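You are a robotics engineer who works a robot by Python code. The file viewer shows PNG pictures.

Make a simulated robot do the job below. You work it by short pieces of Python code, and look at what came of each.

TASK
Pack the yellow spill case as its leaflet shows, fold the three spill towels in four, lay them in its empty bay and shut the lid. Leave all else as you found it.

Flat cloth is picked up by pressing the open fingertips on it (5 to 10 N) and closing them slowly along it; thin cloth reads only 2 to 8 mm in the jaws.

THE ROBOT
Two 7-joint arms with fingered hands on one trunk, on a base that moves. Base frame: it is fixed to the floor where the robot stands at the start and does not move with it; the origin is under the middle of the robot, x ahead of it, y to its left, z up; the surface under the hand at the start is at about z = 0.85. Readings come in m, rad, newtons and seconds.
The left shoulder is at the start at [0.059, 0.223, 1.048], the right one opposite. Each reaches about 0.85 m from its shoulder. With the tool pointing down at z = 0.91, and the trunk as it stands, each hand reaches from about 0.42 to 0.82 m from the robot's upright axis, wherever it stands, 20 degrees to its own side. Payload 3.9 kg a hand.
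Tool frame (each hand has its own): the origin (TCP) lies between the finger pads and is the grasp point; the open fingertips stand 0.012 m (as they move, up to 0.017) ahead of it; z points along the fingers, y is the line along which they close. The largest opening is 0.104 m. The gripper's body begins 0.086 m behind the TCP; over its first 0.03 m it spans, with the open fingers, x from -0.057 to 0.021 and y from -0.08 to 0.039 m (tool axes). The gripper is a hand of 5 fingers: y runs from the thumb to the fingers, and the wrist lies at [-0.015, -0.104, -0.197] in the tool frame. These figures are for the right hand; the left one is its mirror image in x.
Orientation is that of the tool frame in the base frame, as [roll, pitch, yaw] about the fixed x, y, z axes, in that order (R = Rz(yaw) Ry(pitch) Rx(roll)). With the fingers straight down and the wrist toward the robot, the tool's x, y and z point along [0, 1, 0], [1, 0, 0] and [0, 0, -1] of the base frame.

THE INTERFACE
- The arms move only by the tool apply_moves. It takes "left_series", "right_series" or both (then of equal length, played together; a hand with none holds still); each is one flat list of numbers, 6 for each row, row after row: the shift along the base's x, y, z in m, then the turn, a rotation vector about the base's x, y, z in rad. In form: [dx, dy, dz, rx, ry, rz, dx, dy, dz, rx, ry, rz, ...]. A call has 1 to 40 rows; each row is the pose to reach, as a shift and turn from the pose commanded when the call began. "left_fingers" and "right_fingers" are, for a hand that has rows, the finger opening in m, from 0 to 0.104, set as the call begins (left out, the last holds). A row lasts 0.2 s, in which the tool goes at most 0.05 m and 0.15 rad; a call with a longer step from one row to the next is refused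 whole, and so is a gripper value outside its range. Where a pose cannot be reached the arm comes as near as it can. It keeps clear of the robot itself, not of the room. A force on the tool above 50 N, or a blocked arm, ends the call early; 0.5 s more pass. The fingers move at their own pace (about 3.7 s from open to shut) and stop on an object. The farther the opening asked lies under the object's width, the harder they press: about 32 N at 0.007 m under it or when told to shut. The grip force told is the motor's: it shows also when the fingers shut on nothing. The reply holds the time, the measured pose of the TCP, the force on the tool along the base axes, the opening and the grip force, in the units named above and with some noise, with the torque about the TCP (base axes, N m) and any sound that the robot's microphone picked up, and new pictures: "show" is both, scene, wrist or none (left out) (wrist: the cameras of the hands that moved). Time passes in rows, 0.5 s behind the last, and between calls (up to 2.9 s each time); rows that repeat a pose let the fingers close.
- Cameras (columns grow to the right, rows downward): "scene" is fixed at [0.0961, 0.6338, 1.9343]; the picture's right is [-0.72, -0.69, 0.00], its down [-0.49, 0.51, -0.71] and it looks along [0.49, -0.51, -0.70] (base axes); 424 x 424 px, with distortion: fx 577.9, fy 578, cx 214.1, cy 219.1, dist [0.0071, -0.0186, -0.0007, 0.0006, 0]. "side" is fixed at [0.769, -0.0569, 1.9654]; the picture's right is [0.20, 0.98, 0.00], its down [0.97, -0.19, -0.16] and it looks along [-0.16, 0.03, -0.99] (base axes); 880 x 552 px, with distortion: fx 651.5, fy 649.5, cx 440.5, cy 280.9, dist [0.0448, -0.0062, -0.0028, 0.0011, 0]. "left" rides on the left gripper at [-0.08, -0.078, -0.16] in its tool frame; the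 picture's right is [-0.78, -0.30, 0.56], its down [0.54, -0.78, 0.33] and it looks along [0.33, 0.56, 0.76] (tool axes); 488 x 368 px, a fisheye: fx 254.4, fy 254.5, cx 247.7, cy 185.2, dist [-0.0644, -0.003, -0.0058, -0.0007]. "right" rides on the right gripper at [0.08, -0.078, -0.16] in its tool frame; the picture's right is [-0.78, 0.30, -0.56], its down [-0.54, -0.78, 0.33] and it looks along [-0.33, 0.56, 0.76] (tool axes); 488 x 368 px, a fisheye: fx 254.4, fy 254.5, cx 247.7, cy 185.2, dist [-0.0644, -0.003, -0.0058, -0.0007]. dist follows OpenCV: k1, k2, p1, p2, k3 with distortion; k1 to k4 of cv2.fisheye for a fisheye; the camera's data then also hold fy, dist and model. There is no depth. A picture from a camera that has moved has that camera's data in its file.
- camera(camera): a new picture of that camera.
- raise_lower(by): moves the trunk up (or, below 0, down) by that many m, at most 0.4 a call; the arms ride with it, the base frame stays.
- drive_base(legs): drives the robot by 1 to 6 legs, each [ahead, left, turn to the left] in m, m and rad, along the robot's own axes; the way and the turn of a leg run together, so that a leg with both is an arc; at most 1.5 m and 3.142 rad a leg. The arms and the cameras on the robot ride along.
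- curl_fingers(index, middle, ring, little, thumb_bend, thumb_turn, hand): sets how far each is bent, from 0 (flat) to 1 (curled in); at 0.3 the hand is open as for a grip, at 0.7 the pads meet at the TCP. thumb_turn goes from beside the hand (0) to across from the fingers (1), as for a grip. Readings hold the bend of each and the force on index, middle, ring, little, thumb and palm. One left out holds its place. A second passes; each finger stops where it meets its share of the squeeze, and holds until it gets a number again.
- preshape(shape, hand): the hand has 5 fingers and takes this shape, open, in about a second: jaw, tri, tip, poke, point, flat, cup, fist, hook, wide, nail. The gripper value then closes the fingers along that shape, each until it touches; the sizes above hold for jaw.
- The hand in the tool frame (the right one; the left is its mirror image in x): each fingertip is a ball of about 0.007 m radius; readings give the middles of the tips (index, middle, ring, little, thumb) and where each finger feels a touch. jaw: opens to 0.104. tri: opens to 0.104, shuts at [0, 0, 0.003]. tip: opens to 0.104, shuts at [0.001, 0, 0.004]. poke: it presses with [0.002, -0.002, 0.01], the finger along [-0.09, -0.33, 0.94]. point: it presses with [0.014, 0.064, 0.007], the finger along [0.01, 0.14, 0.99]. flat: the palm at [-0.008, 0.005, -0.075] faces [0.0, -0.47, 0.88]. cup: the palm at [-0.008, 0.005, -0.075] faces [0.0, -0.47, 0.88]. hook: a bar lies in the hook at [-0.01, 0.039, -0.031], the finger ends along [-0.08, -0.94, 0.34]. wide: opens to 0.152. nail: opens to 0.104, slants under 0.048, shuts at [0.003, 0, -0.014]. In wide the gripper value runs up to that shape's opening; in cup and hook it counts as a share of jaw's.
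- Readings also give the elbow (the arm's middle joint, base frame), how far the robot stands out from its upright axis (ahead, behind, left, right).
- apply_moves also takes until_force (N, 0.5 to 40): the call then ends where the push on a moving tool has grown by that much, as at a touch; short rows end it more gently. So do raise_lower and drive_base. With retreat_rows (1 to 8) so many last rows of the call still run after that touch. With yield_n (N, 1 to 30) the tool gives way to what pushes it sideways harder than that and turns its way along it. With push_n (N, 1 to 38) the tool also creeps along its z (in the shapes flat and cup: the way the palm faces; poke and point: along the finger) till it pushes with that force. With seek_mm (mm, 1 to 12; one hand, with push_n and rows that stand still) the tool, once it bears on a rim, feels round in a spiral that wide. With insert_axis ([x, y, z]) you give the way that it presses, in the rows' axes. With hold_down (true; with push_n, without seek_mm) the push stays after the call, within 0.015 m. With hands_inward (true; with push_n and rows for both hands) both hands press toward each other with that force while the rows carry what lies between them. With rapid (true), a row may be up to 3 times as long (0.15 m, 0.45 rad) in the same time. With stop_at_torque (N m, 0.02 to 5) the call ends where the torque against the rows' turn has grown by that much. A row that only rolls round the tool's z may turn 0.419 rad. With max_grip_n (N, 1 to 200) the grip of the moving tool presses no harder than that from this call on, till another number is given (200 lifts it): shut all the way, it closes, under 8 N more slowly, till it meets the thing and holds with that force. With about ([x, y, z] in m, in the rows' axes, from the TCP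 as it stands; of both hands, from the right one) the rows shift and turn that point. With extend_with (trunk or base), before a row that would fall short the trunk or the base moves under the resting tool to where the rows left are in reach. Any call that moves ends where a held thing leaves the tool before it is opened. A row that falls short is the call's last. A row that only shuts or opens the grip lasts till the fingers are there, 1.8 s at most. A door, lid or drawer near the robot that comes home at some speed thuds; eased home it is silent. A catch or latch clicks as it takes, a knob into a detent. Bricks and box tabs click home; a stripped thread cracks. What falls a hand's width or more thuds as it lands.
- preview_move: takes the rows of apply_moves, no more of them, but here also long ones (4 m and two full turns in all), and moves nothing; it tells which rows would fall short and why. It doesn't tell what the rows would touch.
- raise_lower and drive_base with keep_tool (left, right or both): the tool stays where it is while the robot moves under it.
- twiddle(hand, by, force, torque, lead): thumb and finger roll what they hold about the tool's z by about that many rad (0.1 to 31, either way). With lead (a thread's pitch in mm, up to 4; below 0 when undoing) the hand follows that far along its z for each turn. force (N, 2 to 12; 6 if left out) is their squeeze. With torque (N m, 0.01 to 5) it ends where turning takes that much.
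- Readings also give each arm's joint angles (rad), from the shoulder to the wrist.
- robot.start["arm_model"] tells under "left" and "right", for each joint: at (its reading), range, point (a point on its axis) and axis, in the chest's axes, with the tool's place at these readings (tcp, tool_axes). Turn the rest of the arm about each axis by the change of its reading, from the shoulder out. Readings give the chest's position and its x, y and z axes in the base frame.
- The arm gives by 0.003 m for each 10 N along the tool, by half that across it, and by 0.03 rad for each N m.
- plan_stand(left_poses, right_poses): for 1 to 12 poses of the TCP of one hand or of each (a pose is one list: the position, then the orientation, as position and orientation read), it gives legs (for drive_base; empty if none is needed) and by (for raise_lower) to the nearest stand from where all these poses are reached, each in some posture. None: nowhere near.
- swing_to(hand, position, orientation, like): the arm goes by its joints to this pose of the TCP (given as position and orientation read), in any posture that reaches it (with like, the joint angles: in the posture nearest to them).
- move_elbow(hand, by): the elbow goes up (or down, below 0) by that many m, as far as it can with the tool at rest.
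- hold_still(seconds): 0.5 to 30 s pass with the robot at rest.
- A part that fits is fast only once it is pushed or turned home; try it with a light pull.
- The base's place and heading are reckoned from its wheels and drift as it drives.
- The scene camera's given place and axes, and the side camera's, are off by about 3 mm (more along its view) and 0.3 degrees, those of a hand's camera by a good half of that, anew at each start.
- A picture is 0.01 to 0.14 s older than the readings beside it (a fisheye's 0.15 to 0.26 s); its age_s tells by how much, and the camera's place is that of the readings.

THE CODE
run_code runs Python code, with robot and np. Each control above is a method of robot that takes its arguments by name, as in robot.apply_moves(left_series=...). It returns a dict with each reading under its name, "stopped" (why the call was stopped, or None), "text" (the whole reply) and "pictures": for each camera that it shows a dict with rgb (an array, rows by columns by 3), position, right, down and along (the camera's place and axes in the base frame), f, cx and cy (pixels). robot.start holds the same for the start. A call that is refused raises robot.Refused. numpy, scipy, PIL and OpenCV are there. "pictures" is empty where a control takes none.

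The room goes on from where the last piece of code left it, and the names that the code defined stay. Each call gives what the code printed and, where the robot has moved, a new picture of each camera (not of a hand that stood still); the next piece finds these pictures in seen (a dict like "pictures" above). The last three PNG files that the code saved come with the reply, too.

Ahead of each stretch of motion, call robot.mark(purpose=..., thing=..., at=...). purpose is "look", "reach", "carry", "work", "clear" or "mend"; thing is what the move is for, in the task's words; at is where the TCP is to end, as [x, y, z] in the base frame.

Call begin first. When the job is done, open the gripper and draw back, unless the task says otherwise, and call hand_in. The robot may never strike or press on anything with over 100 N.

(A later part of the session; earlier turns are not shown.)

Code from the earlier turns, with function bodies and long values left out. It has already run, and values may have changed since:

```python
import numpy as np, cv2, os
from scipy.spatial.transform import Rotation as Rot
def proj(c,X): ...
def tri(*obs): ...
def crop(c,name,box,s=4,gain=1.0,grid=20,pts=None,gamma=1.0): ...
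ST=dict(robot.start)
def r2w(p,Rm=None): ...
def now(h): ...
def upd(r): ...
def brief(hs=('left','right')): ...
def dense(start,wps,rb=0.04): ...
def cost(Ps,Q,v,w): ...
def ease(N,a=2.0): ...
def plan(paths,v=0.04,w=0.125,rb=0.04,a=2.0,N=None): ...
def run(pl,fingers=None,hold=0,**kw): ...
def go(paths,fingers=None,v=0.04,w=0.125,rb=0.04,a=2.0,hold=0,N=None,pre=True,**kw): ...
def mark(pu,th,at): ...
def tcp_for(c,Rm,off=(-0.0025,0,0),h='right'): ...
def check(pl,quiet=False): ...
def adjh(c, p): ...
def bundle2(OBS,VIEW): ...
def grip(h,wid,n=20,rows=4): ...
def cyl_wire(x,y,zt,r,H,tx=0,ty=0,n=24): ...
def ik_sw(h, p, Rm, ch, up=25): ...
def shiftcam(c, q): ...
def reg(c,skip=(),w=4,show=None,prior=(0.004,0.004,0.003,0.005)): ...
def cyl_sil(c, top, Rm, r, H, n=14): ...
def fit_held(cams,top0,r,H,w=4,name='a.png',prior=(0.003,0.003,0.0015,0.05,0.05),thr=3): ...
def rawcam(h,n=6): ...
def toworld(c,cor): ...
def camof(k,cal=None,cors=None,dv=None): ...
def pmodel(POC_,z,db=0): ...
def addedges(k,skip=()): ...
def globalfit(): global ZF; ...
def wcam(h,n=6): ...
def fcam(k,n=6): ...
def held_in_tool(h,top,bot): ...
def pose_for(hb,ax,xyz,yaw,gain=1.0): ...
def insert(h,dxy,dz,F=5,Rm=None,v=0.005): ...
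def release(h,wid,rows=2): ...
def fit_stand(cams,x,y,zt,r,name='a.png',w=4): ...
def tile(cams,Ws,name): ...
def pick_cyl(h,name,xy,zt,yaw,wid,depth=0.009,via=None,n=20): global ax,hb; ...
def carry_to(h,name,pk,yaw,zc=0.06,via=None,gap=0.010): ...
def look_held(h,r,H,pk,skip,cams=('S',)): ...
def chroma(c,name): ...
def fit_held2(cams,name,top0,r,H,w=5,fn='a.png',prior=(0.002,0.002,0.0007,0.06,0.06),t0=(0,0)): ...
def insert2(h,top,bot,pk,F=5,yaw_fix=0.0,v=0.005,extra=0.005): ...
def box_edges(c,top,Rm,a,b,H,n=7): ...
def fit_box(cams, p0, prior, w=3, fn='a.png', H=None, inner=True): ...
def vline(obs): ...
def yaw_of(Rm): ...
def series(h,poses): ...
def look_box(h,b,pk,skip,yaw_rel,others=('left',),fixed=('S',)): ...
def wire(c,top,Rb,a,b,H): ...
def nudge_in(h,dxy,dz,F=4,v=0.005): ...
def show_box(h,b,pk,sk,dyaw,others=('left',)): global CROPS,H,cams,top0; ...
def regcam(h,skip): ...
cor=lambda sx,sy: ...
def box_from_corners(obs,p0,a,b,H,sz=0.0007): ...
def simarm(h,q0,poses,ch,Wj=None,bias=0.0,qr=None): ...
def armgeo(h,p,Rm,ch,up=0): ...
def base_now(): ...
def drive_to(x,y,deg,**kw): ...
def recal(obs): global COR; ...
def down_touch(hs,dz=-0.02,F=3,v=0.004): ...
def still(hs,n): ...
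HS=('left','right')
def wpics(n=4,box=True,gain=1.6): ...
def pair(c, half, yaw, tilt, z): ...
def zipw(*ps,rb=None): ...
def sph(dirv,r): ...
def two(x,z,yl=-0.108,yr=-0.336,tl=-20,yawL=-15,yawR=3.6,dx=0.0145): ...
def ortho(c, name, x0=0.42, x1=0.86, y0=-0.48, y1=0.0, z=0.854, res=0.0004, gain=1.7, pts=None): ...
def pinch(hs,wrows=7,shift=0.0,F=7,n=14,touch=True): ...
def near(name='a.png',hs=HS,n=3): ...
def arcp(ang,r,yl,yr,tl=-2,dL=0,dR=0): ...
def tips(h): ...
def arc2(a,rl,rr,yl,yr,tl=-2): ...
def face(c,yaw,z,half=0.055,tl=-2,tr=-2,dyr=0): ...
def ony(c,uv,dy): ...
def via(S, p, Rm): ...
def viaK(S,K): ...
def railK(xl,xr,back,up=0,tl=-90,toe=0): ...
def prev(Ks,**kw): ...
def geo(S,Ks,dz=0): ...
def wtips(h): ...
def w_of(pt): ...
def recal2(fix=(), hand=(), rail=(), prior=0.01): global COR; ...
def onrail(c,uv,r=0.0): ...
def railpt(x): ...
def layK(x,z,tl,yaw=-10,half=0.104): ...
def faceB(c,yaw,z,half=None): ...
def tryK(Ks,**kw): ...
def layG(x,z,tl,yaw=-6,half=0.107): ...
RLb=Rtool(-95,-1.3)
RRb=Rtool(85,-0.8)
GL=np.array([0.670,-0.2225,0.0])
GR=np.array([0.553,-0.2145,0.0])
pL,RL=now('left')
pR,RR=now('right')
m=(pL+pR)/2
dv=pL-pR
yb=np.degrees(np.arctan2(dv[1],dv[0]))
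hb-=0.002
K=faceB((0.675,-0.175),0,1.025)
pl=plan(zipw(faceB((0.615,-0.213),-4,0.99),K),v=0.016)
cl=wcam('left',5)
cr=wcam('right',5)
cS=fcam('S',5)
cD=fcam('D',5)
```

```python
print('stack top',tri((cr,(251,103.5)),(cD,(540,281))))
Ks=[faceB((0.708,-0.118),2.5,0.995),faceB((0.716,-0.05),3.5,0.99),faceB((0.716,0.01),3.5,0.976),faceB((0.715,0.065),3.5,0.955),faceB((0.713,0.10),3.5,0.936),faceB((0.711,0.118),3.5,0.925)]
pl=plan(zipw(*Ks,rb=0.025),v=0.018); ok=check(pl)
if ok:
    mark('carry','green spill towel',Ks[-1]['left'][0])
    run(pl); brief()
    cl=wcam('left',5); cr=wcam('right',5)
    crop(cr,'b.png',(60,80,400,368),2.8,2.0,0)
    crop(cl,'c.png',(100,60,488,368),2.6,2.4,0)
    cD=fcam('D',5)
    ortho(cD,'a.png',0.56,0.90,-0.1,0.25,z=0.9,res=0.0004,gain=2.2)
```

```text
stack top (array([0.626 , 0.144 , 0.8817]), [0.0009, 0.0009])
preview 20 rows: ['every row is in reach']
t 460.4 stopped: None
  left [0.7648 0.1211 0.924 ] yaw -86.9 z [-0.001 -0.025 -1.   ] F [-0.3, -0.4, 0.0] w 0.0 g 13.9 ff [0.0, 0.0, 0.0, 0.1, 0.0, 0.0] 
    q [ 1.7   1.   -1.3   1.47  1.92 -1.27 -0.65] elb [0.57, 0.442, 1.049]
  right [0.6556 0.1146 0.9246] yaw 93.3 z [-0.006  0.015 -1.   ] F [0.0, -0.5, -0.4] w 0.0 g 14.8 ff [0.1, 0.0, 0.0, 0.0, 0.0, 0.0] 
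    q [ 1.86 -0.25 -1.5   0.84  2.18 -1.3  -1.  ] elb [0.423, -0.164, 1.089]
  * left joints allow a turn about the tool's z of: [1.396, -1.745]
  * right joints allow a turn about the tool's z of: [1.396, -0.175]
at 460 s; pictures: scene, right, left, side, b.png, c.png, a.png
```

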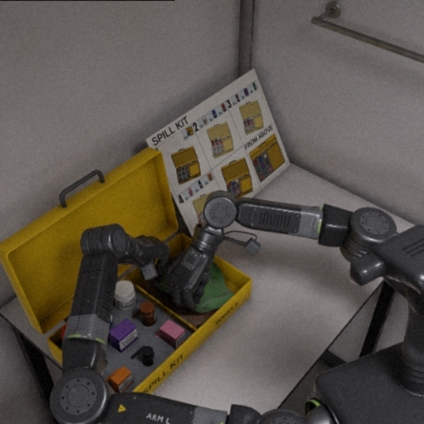

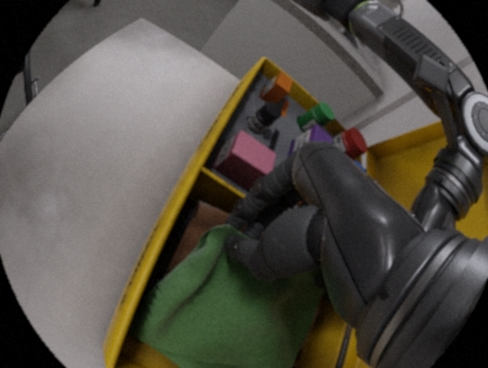

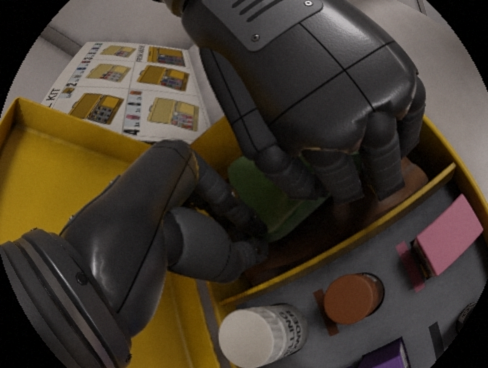

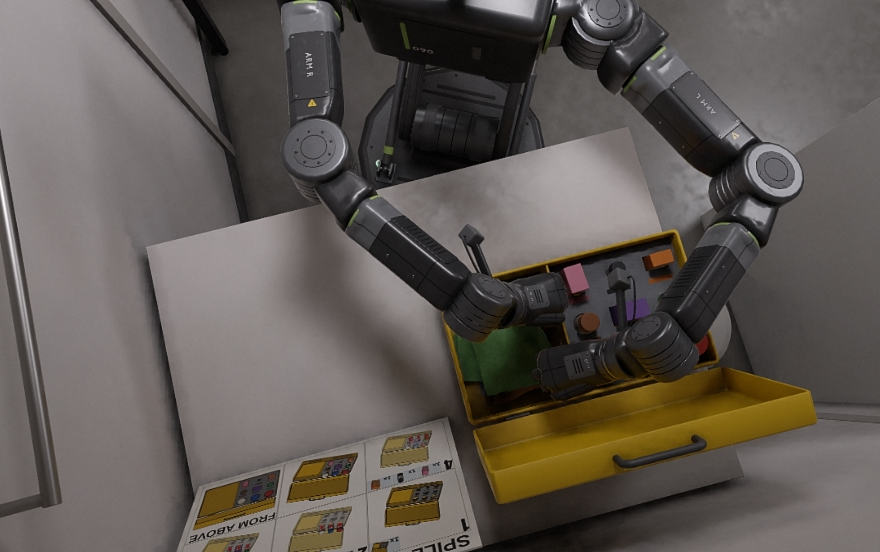

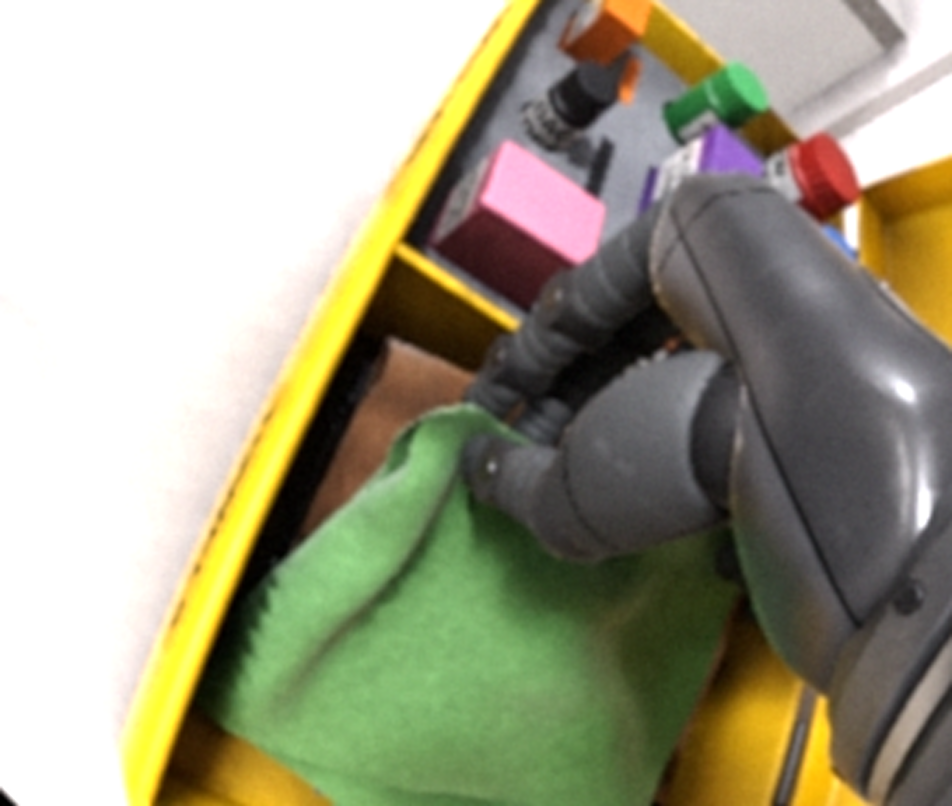

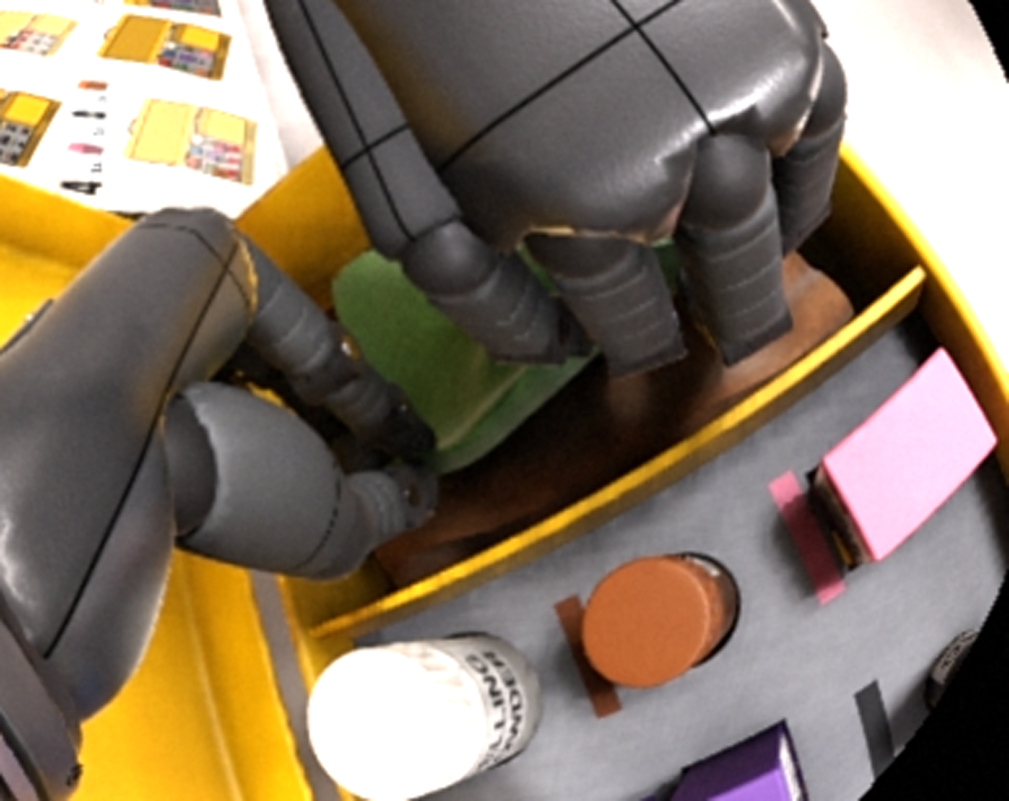

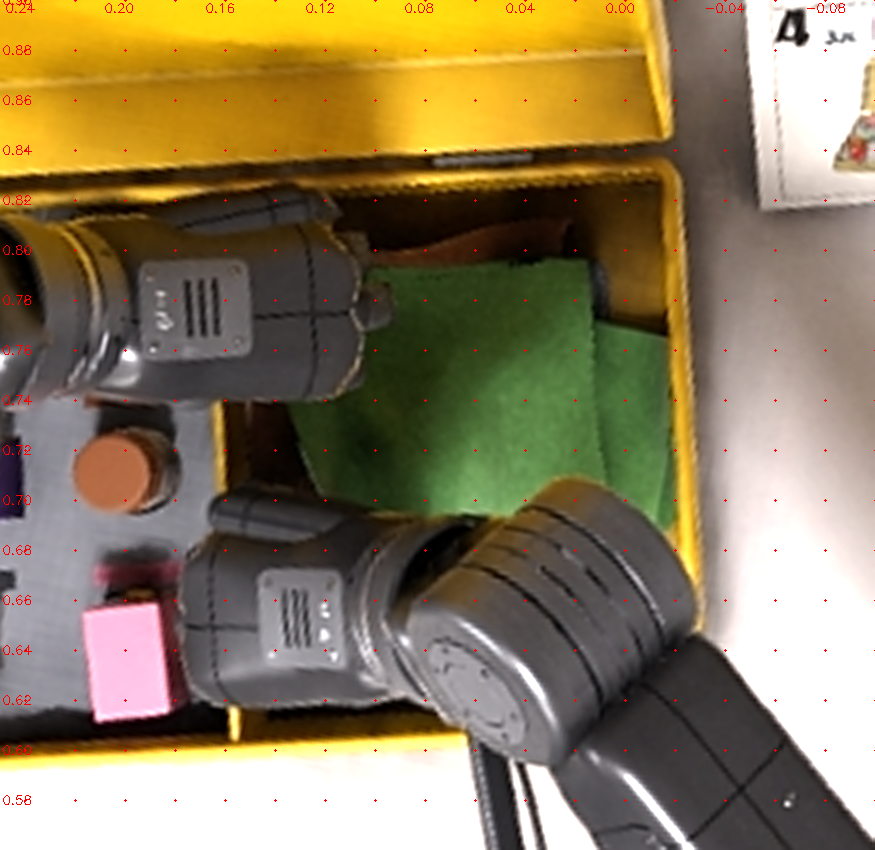

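```python
cD=fcam('D',10); cS=fcam('S',8); cr=wcam('right',8); cl=wcam('left',8)
crop(cD,'a.png',(440,300,570,420),8,2.8,10,gamma=0.9)
crop(cS,'b.png',(130,225,260,335),8,2.6,10)
ortho(cr,'c.png',0.58,0.86,-0.06,0.18,z=0.893,res=0.0003,gain=2.4)
```

```text
at 460 s; pictures: a.png, b.png, c.png
```

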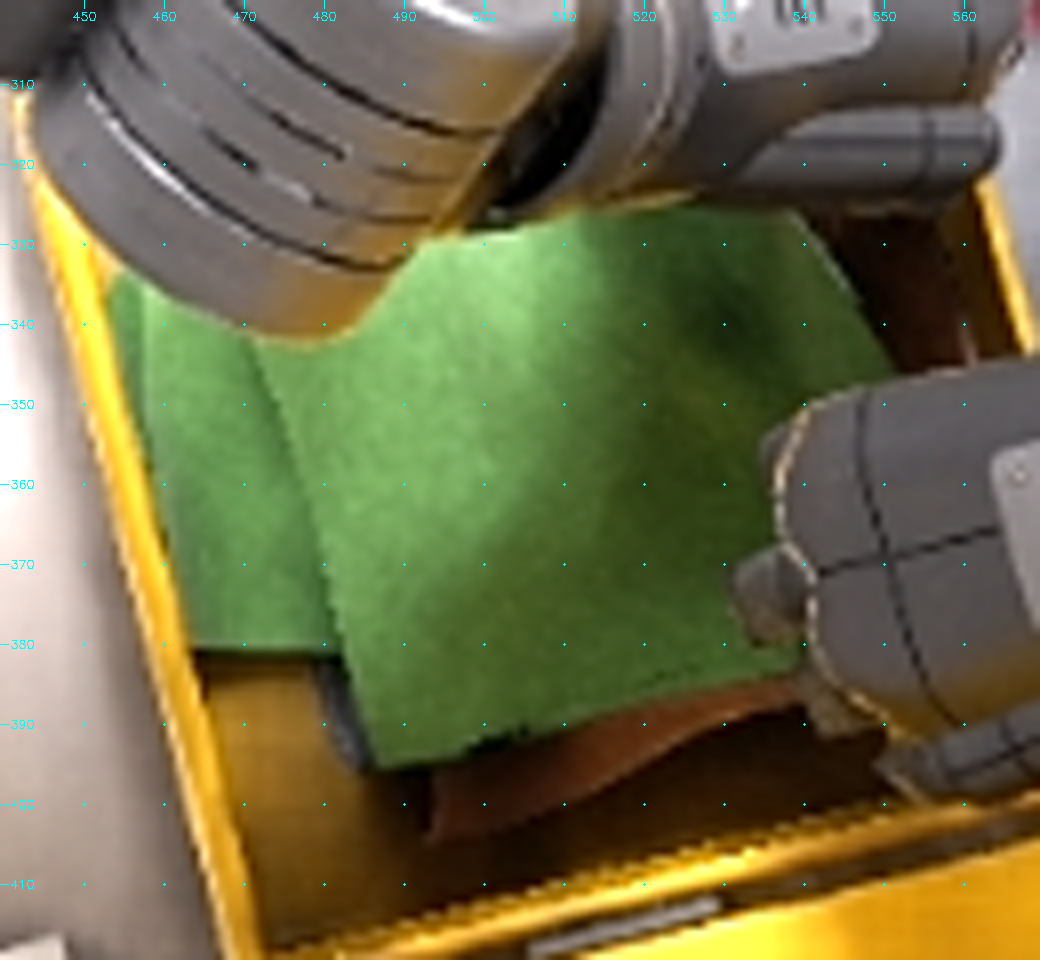

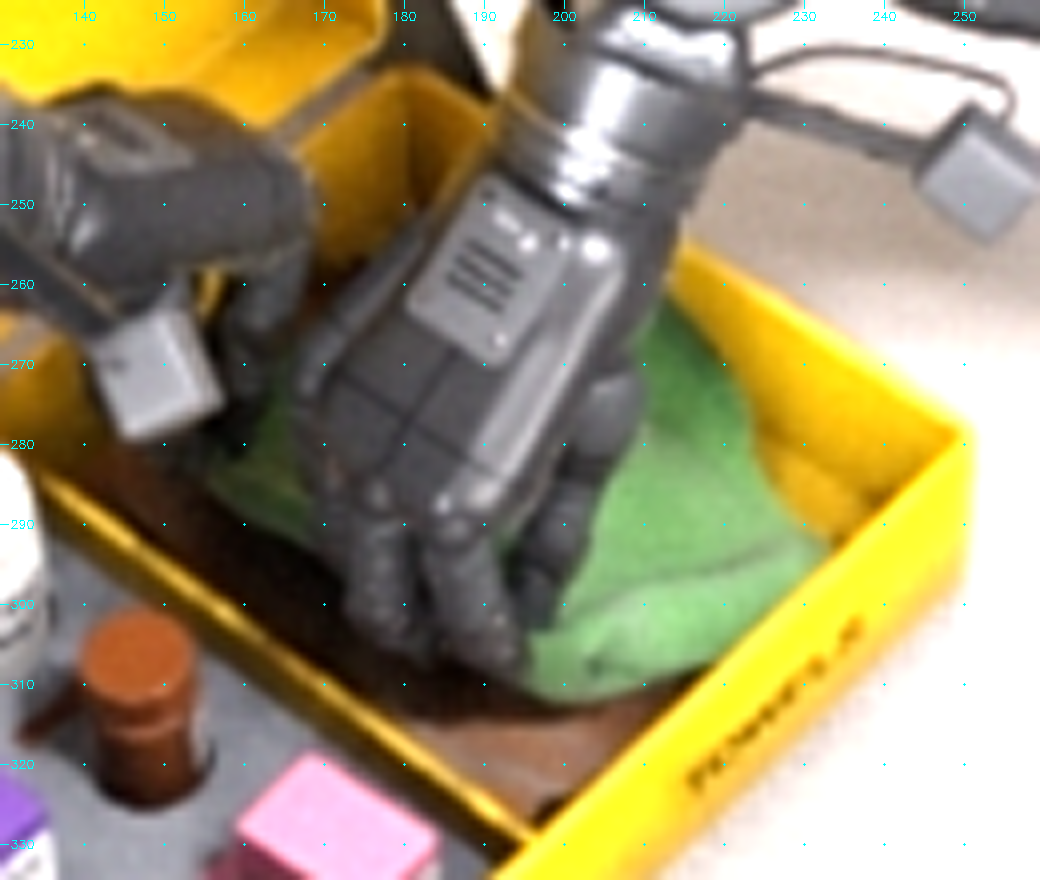

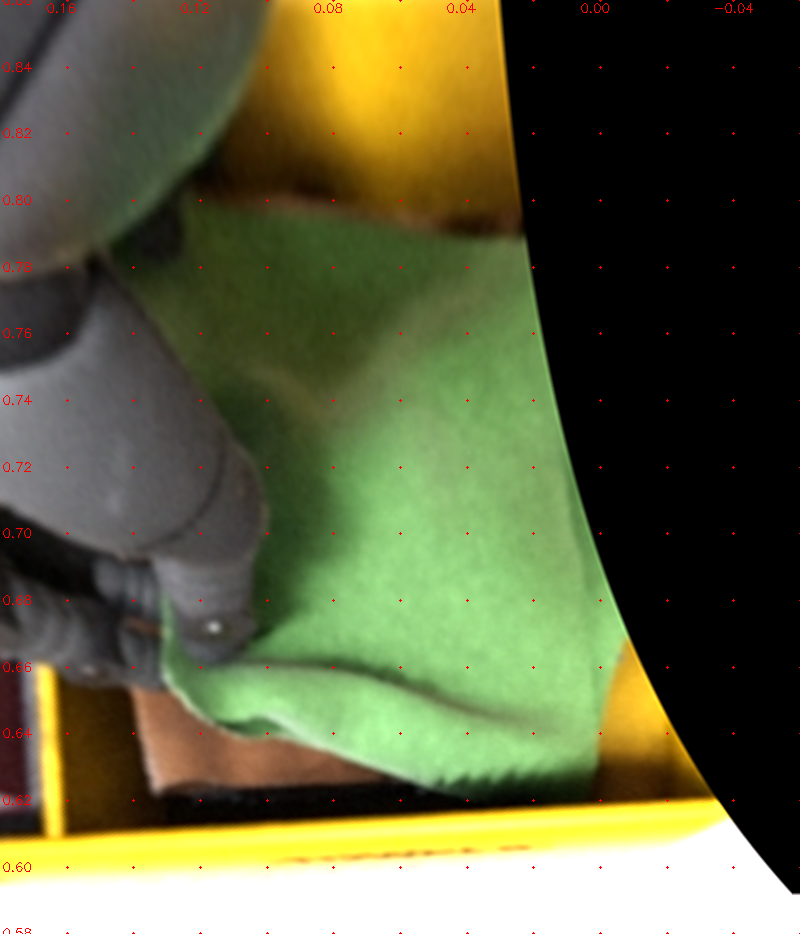

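```python
import inspect
D=fcam('D',6); S=fcam('S',6); WL=wcam('left',6); WR=wcam('right',6)
ortho(D,'a.png',0.56,0.90,-0.10,0.26,z=0.895,res=0.0004,gain=1.5)
crop(WL,'b.png',(0,0,488,368),s=2,gain=1.3,grid=40)
crop(WR,'c.png',(0,0,488,368),s=2,gain=1.3,grid=40)
brief()
print(wtips('left')); print(wtips('right'))
```

```text
t 460.4 stopped: None
  left [0.7648 0.1211 0.924 ] yaw -86.9 z [-0.001 -0.025 -1.   ] F [-0.3, -0.4, 0.0] w 0.0 g 13.9 ff [0.0, 0.0, 0.0, 0.1, 0.0, 0.0] 
    q [ 1.7   1.   -1.3   1.47  1.92 -1.27 -0.65] elb [0.57, 0.442, 1.049]
  right [0.6556 0.1146 0.9246] yaw 93.3 z [-0.006  0.015 -1.   ] F [0.0, -0.5, -0.4] w 0.0 g 14.8 ff [0.1, 0.0, 0.0, 0.0, 0.0, 0.0] 
    q [ 1.86 -0.25 -1.5   0.84  2.18 -1.3  -1.  ] elb [0.423, -0.164, 1.089]
  * left joints allow a turn about the tool's z of: [1.396, -1.745]
  * right joints allow a turn about the tool's z of: [1.396, -0.175]
[[0.762  0.119  0.9197]
 [0.7757 0.12   0.92  ]
 [0.7918 0.1232 0.9243]
 [0.8063 0.1217 0.9362]
 [0.766  0.1314 0.9214]]
[[0.6487 0.1194 0.9208]
 [0.6665 0.1189 0.9195]
 [0.683  0.1153 0.9232]
 [0.6982 0.1195 0.9374]
 [0.6568 0.1046 0.9215]]
at 460 s; pictures: a.png, b.png, c.png
```

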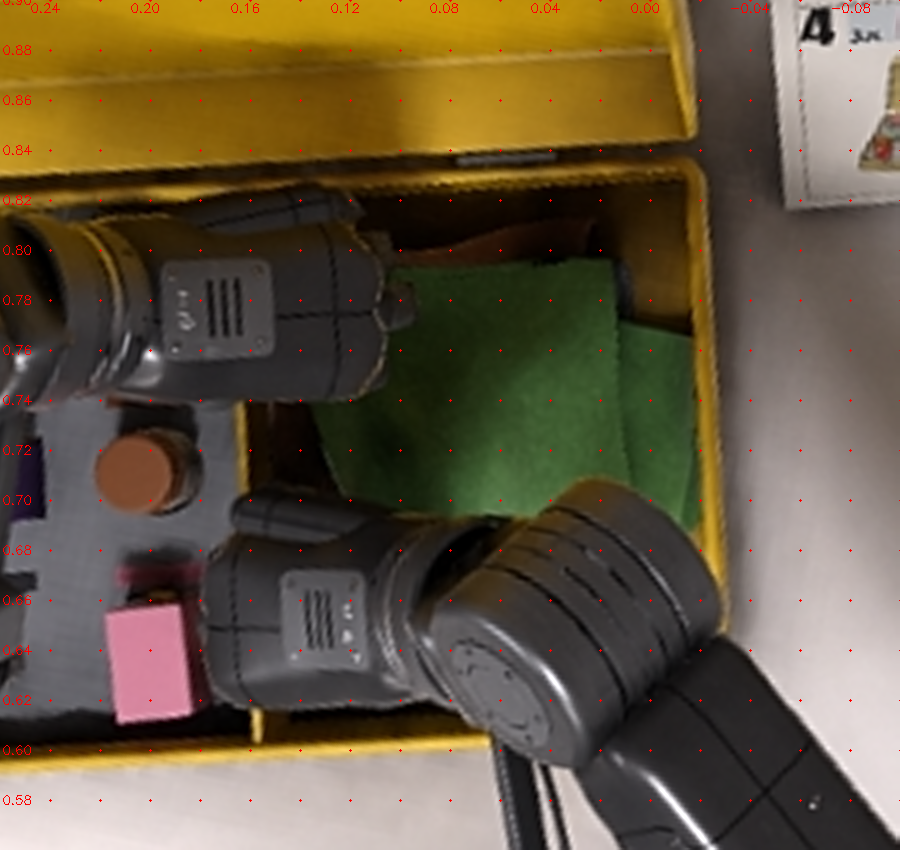

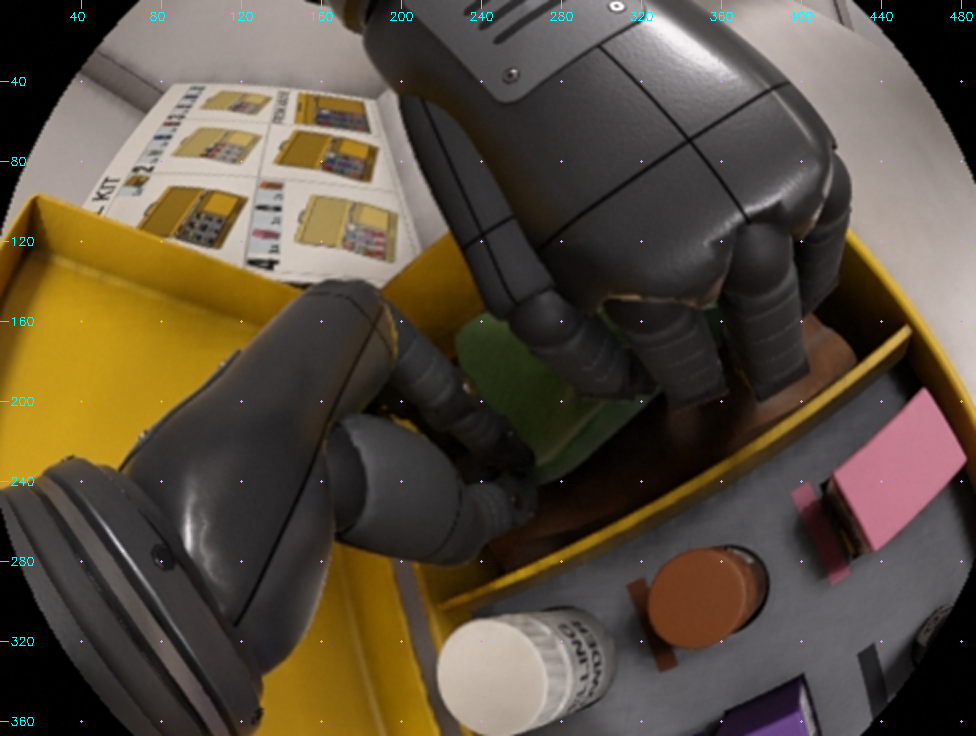

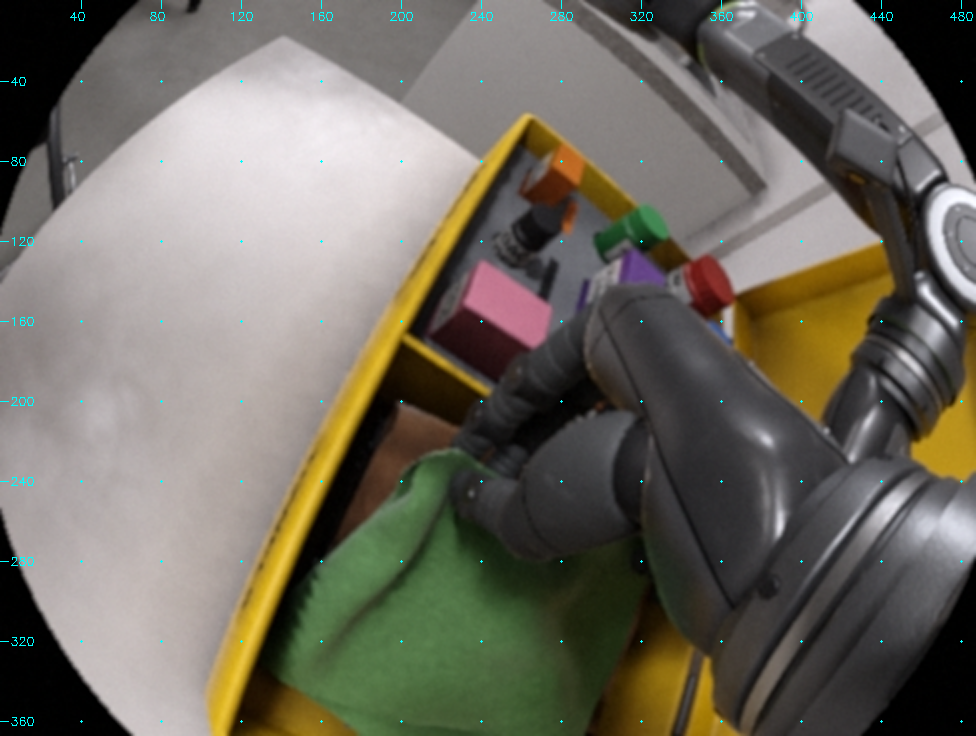

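```python
uv=proj(S,np.array([[0.72,0.02,0.9]]))[0]; print(uv)
u,v=int(uv[0]),int(uv[1])
crop(S,'a.png',(max(u-70,0),max(v-60,0),u+70,v+60),s=7,gain=1.4,grid=20)
uv=proj(D,np.array([[0.73,0.02,0.9]]))[0]; u,v=int(uv[0]),int(uv[1])
rim=np.array([[0.612+t*(0.835-0.612),-0.033+t*0.012,0.913] for t in np.linspace(0,1,12)])
crop(D,'b.png',(u-60,v-70,u+80,v+60),s=7,gain=2.0,grid=20,pts=proj(D,rim))
crop(WL,'c.png',(200,130,380,280),s=5,gain=2.4,grid=20)
```

```text
[202.5333 269.4564]
at 460 s; pictures: a.png, b.png, c.png
```

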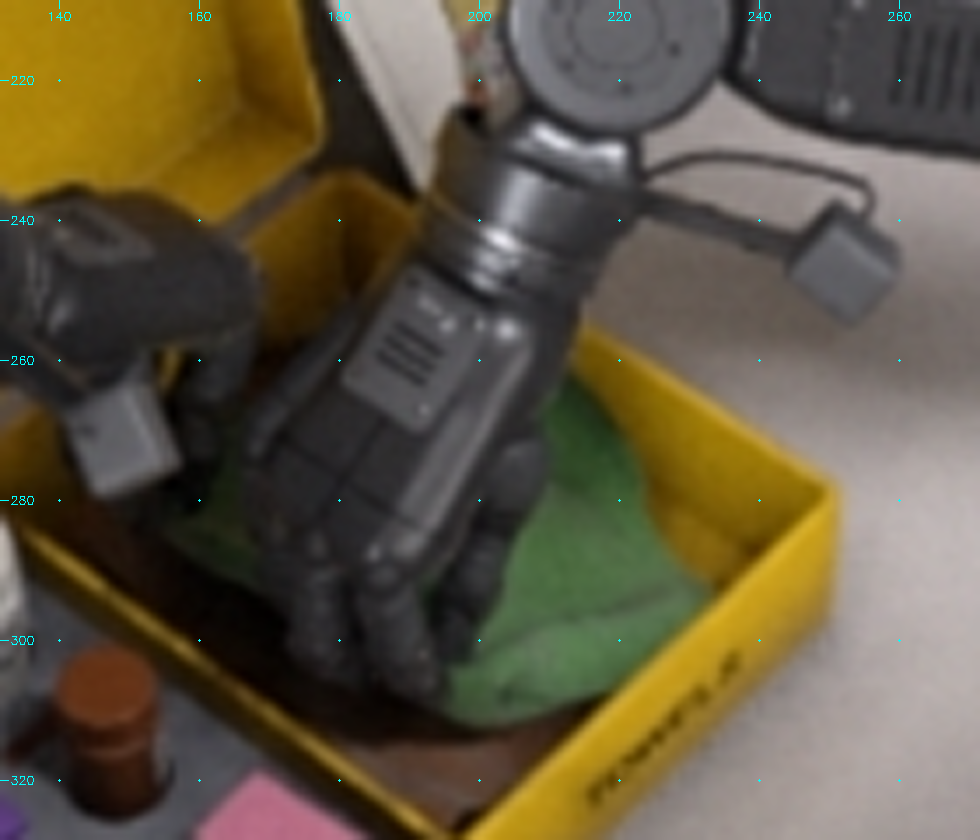

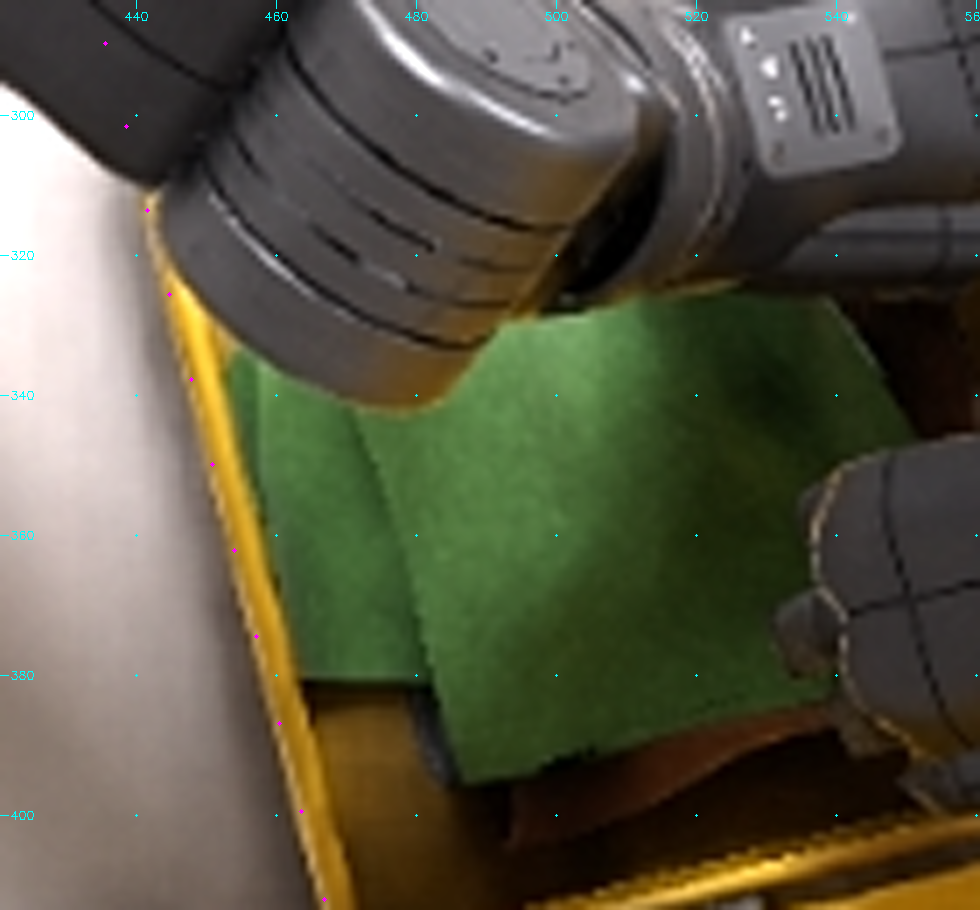

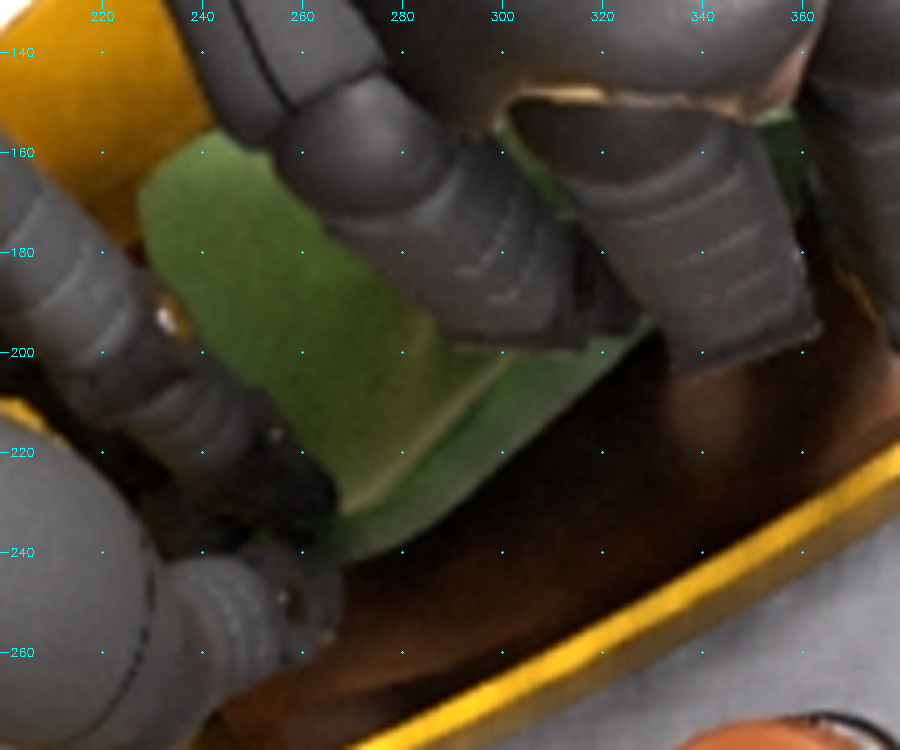

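```python
def tiltK(cR,yaw,t,lL,lR,dist=0.108,deep=0.0,inw=0.0):
    d=np.array([np.cos(np.radians(yaw)),np.sin(np.radians(yaw)),0]); z=np.array([0,0,1.]); n=np.cross(z,d); Rz=Rot.from_euler('z',yaw-yb,degrees=True).as_matrix()
    e=np.cos(np.radians(t))*d-np.sin(np.radians(t))*z; f=-np.sin(np.radians(t))*d-np.cos(np.radians(t))*z
    cR=np.array(cR,float)
    return {'left':(cR+(dist-inw)*e+deep*f,Rot.from_rotvec(n*np.radians(lL)).as_matrix()@Rz@RLb),'right':(cR,Rot.from_rotvec(n*np.radians(lR)).as_matrix()@Rz@RRb)}
print(ST['text'].split('\n')[-8:]); print(hb,yb)
K1=faceB((0.712,0.085),3.5,0.955); K2=faceB((0.705,0.03),3.5,1.0)
for cR,yaw,lL,lR in [((0.60,-0.08,1.07),0,25,0),((0.58,-0.10,1.07),0,30,10),((0.56,-0.10,1.07),-5,35,15),((0.60,-0.05,1.10),3,25,0),((0.55,-0.05,1.07),0,35,20)]:
    K3=tiltK(cR,yaw,40,lL,lR); K4=tiltK(cR,yaw,40,lL,lR,deep=0.025)
    print(cR,yaw,lL,lR); tryK([K1,K2,K3,K4])
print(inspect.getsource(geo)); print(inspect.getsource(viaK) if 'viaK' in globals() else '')
```

```text
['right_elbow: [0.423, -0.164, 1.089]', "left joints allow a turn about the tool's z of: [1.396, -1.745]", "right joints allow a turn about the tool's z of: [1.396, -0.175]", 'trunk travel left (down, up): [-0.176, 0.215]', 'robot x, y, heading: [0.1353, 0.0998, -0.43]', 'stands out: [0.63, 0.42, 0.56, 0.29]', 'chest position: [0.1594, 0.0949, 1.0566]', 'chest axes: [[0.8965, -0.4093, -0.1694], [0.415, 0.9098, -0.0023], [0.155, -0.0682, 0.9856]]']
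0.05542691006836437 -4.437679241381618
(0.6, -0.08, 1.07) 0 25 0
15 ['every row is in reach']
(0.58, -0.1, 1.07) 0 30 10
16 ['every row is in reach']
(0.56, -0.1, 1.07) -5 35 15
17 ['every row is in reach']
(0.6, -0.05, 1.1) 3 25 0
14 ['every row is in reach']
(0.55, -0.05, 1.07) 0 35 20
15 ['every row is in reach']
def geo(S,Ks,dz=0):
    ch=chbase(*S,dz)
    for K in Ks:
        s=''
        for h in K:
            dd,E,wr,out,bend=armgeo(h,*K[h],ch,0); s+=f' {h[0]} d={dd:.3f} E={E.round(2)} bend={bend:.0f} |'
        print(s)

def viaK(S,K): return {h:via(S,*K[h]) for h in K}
at 460 s; pictures: scene, side
```

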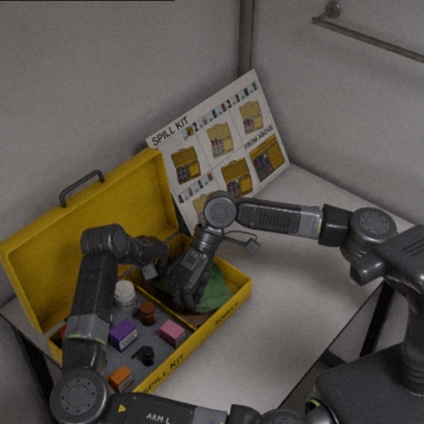

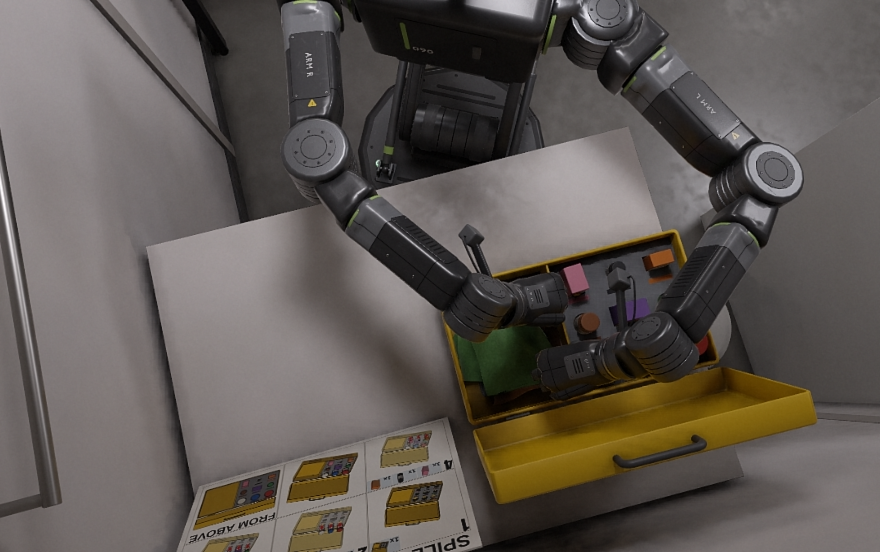

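```python
K1=faceB((0.712,0.085),3.5,0.96); K2=faceB((0.705,0.035),3.5,1.02); K2b=tiltK((0.62,-0.025,1.08),2,14,11,4)
cRg=(0.57,-0.115,1.078)
K3=tiltK(cRg,-3,40,33,12)
pl=tryK([K1,K2,K2b,K3],v=0.02,w=0.08)
mark('mend','green spill towel',K3['left'][0])
run(pl,hold=3); brief()
D=fcam('D',4); S=fcam('S',6); WL=wcam('left',4); WR=wcam('right',4)
uv=proj(S,np.array([[0.6,-0.115,0.99]]))[0]; u,v=int(uv[0]),int(uv[1])
crop(S,'a.png',(u-80,v-80,u+80,v+70),s=6,gain=1.6,grid=20)
crop(WL,'b.png',(0,0,488,368),s=2,gain=1.4,grid=40)
crop(WR,'c.png',(0,0,488,368),s=2,gain=1.4,grid=40)
```

```text
19 ['every row is in reach']
t 465.7 stopped: None
  left [ 0.6524 -0.119   1.0088] yaw -92.6 z [-0.542  0.005 -0.84 ] F [-0.4, -0.2, 0.3] w 0.0 g 14.3 ff [0.0, 0.0, 0.0, 0.1, 0.0, 0.1] 
    q [ 1.79  0.29 -1.23  0.91  2.17 -1.52 -0.3 ] elb [0.605, 0.218, 1.076]
  right [ 0.5704 -0.1147  1.0778] yaw 86.2 z [-0.208  0.026 -0.978] F [0.0, -0.2, -1.2] w 0.0 g 14.6 ff [0.0, 0.0, 0.1, 0.0, 0.0, 0.0] 
    q [ 2.06  0.28 -1.42  1.05  2.41 -1.72 -0.84] elb [0.344, -0.316, 1.158]
  * left joints allow a turn about the tool's z of: [0.524, -2.094]
  * right joints allow a turn about the tool's z of: [3.316, -0.349]
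at 466 s; pictures: scene, right, left, side, a.png, b.png, c.png
```

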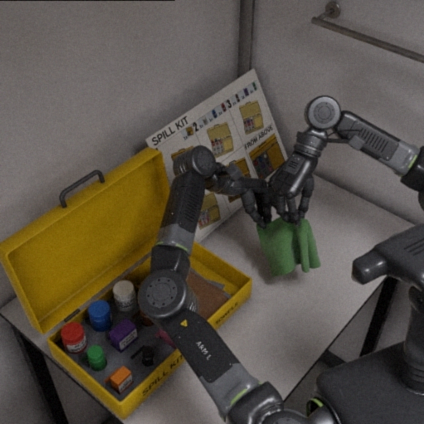

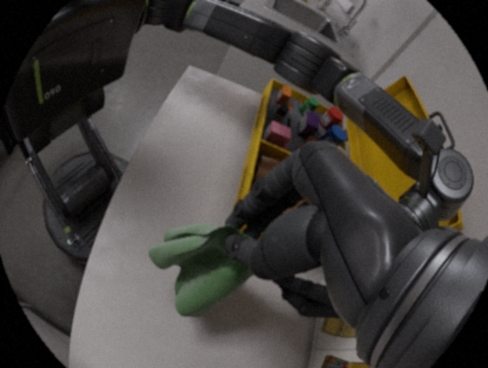

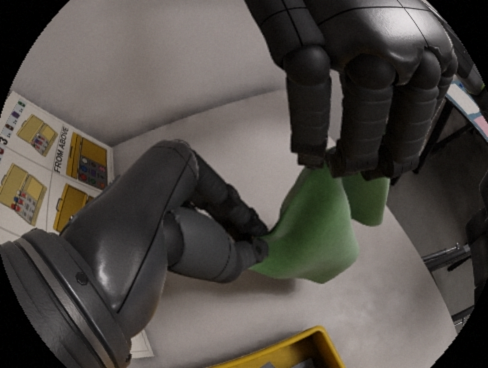

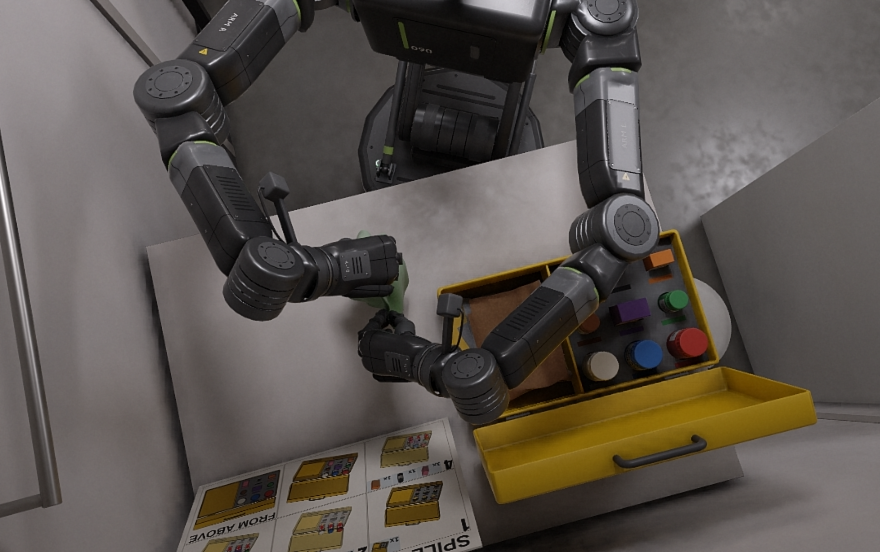

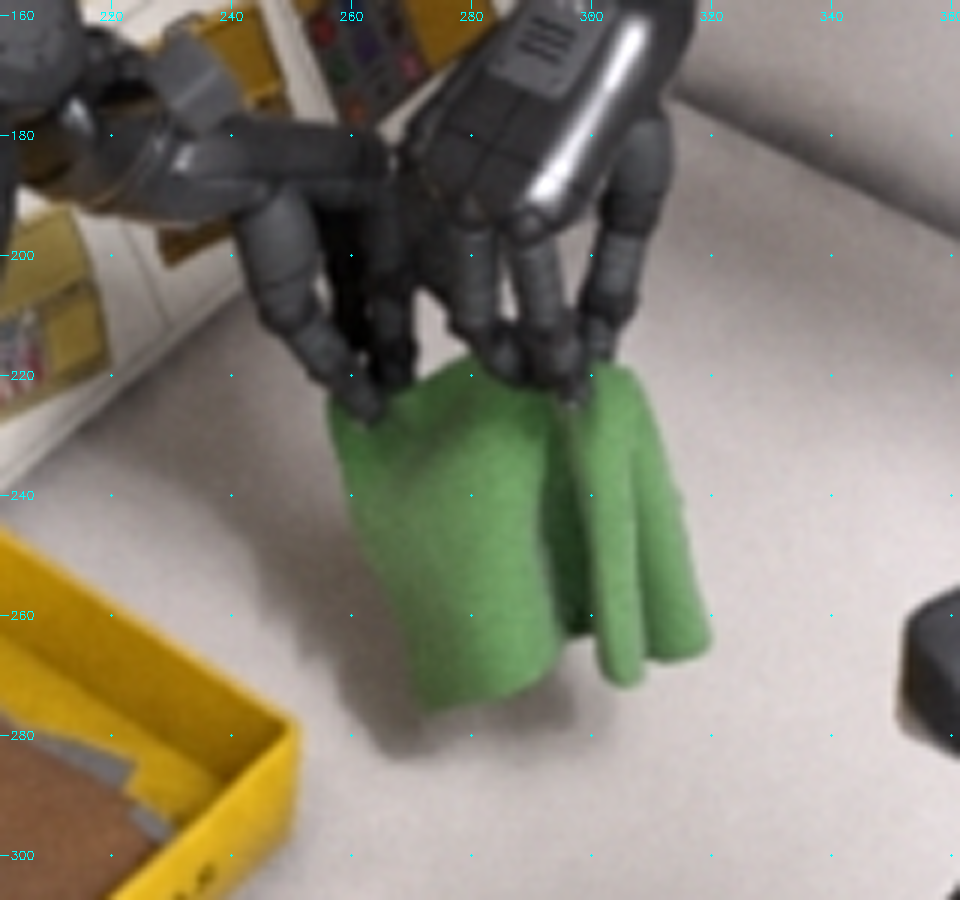

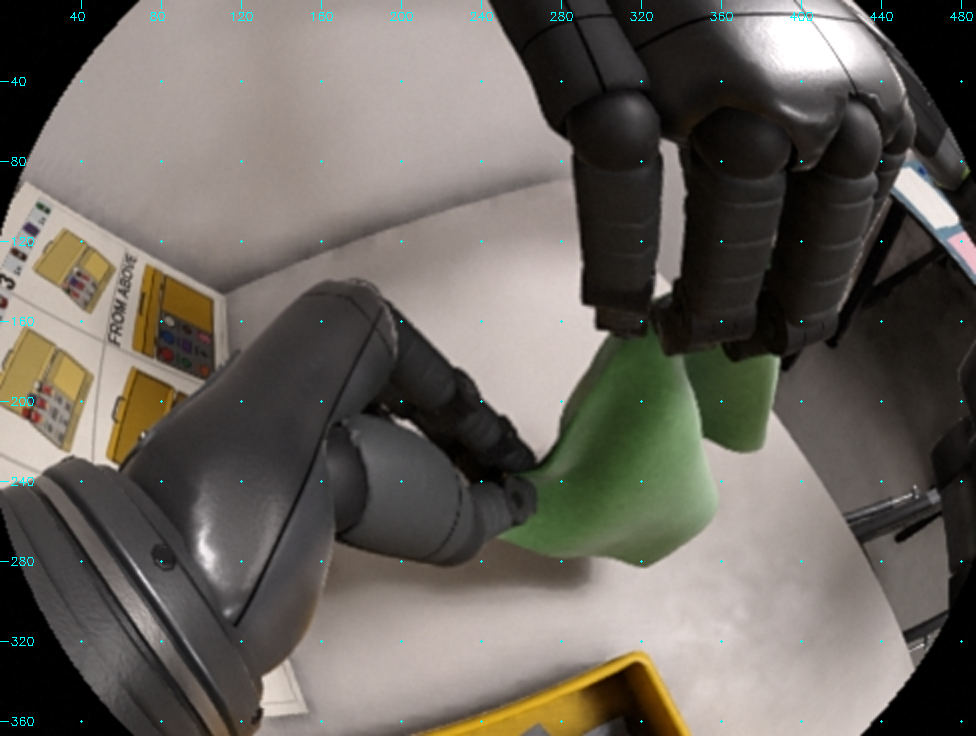

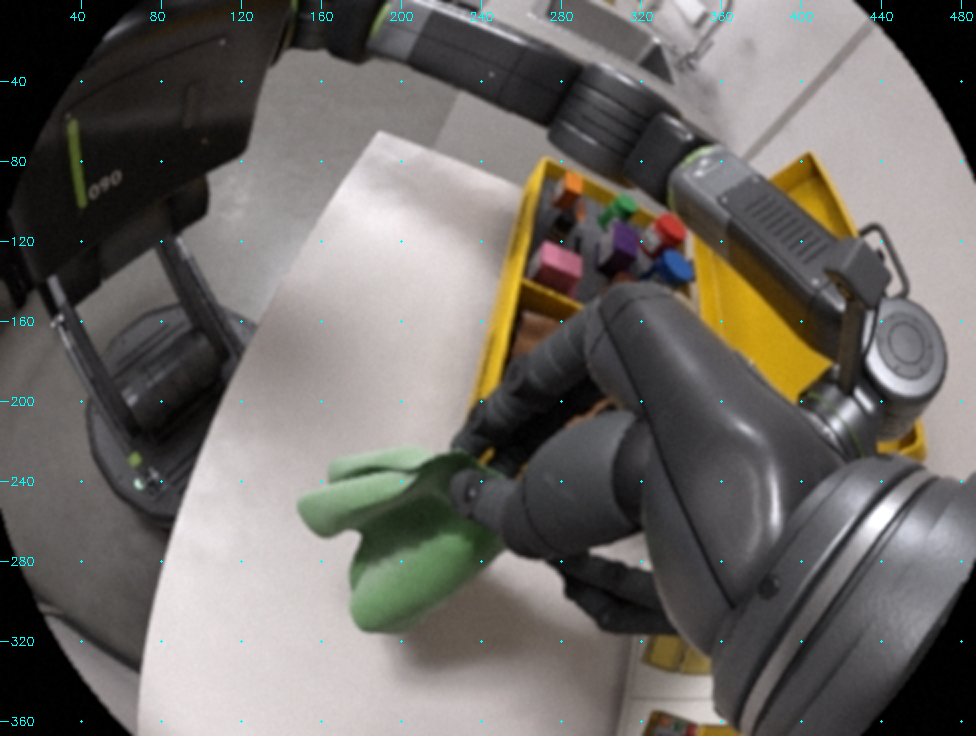

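```python
uv=proj(D,np.array([[0.61,-0.115,1.0]]))[0]; u,v=int(uv[0]),int(uv[1])
crop(D,'a.png',(u-60,v-70,u+60,v+60),s=7,gain=1.6,grid=20)
WL=wcam('left',10); WR=wcam('right',10)
crop(WL,'b.png',(230,130,410,300),s=5,gain=1.6,grid=20)
crop(WR,'c.png',(130,200,300,350),s=6,gain=1.5,grid=20)
print(tri((S,(273,276)),(WL,(322,282))))
print(tri((S,(319,265)),(WR,(150,252))), tri((S,(305,272)),(WR,(165,232))))
```

```text
(array([ 0.5868, -0.0766,  0.9041]), [0.0001, 0.0001])
(array([ 0.5067, -0.1329,  0.9604]), [0.0, 0.0]) (array([ 0.5166, -0.0997,  0.9554]), [0.0024, 0.0024])
at 466 s; pictures: a.png, b.png, c.png
```

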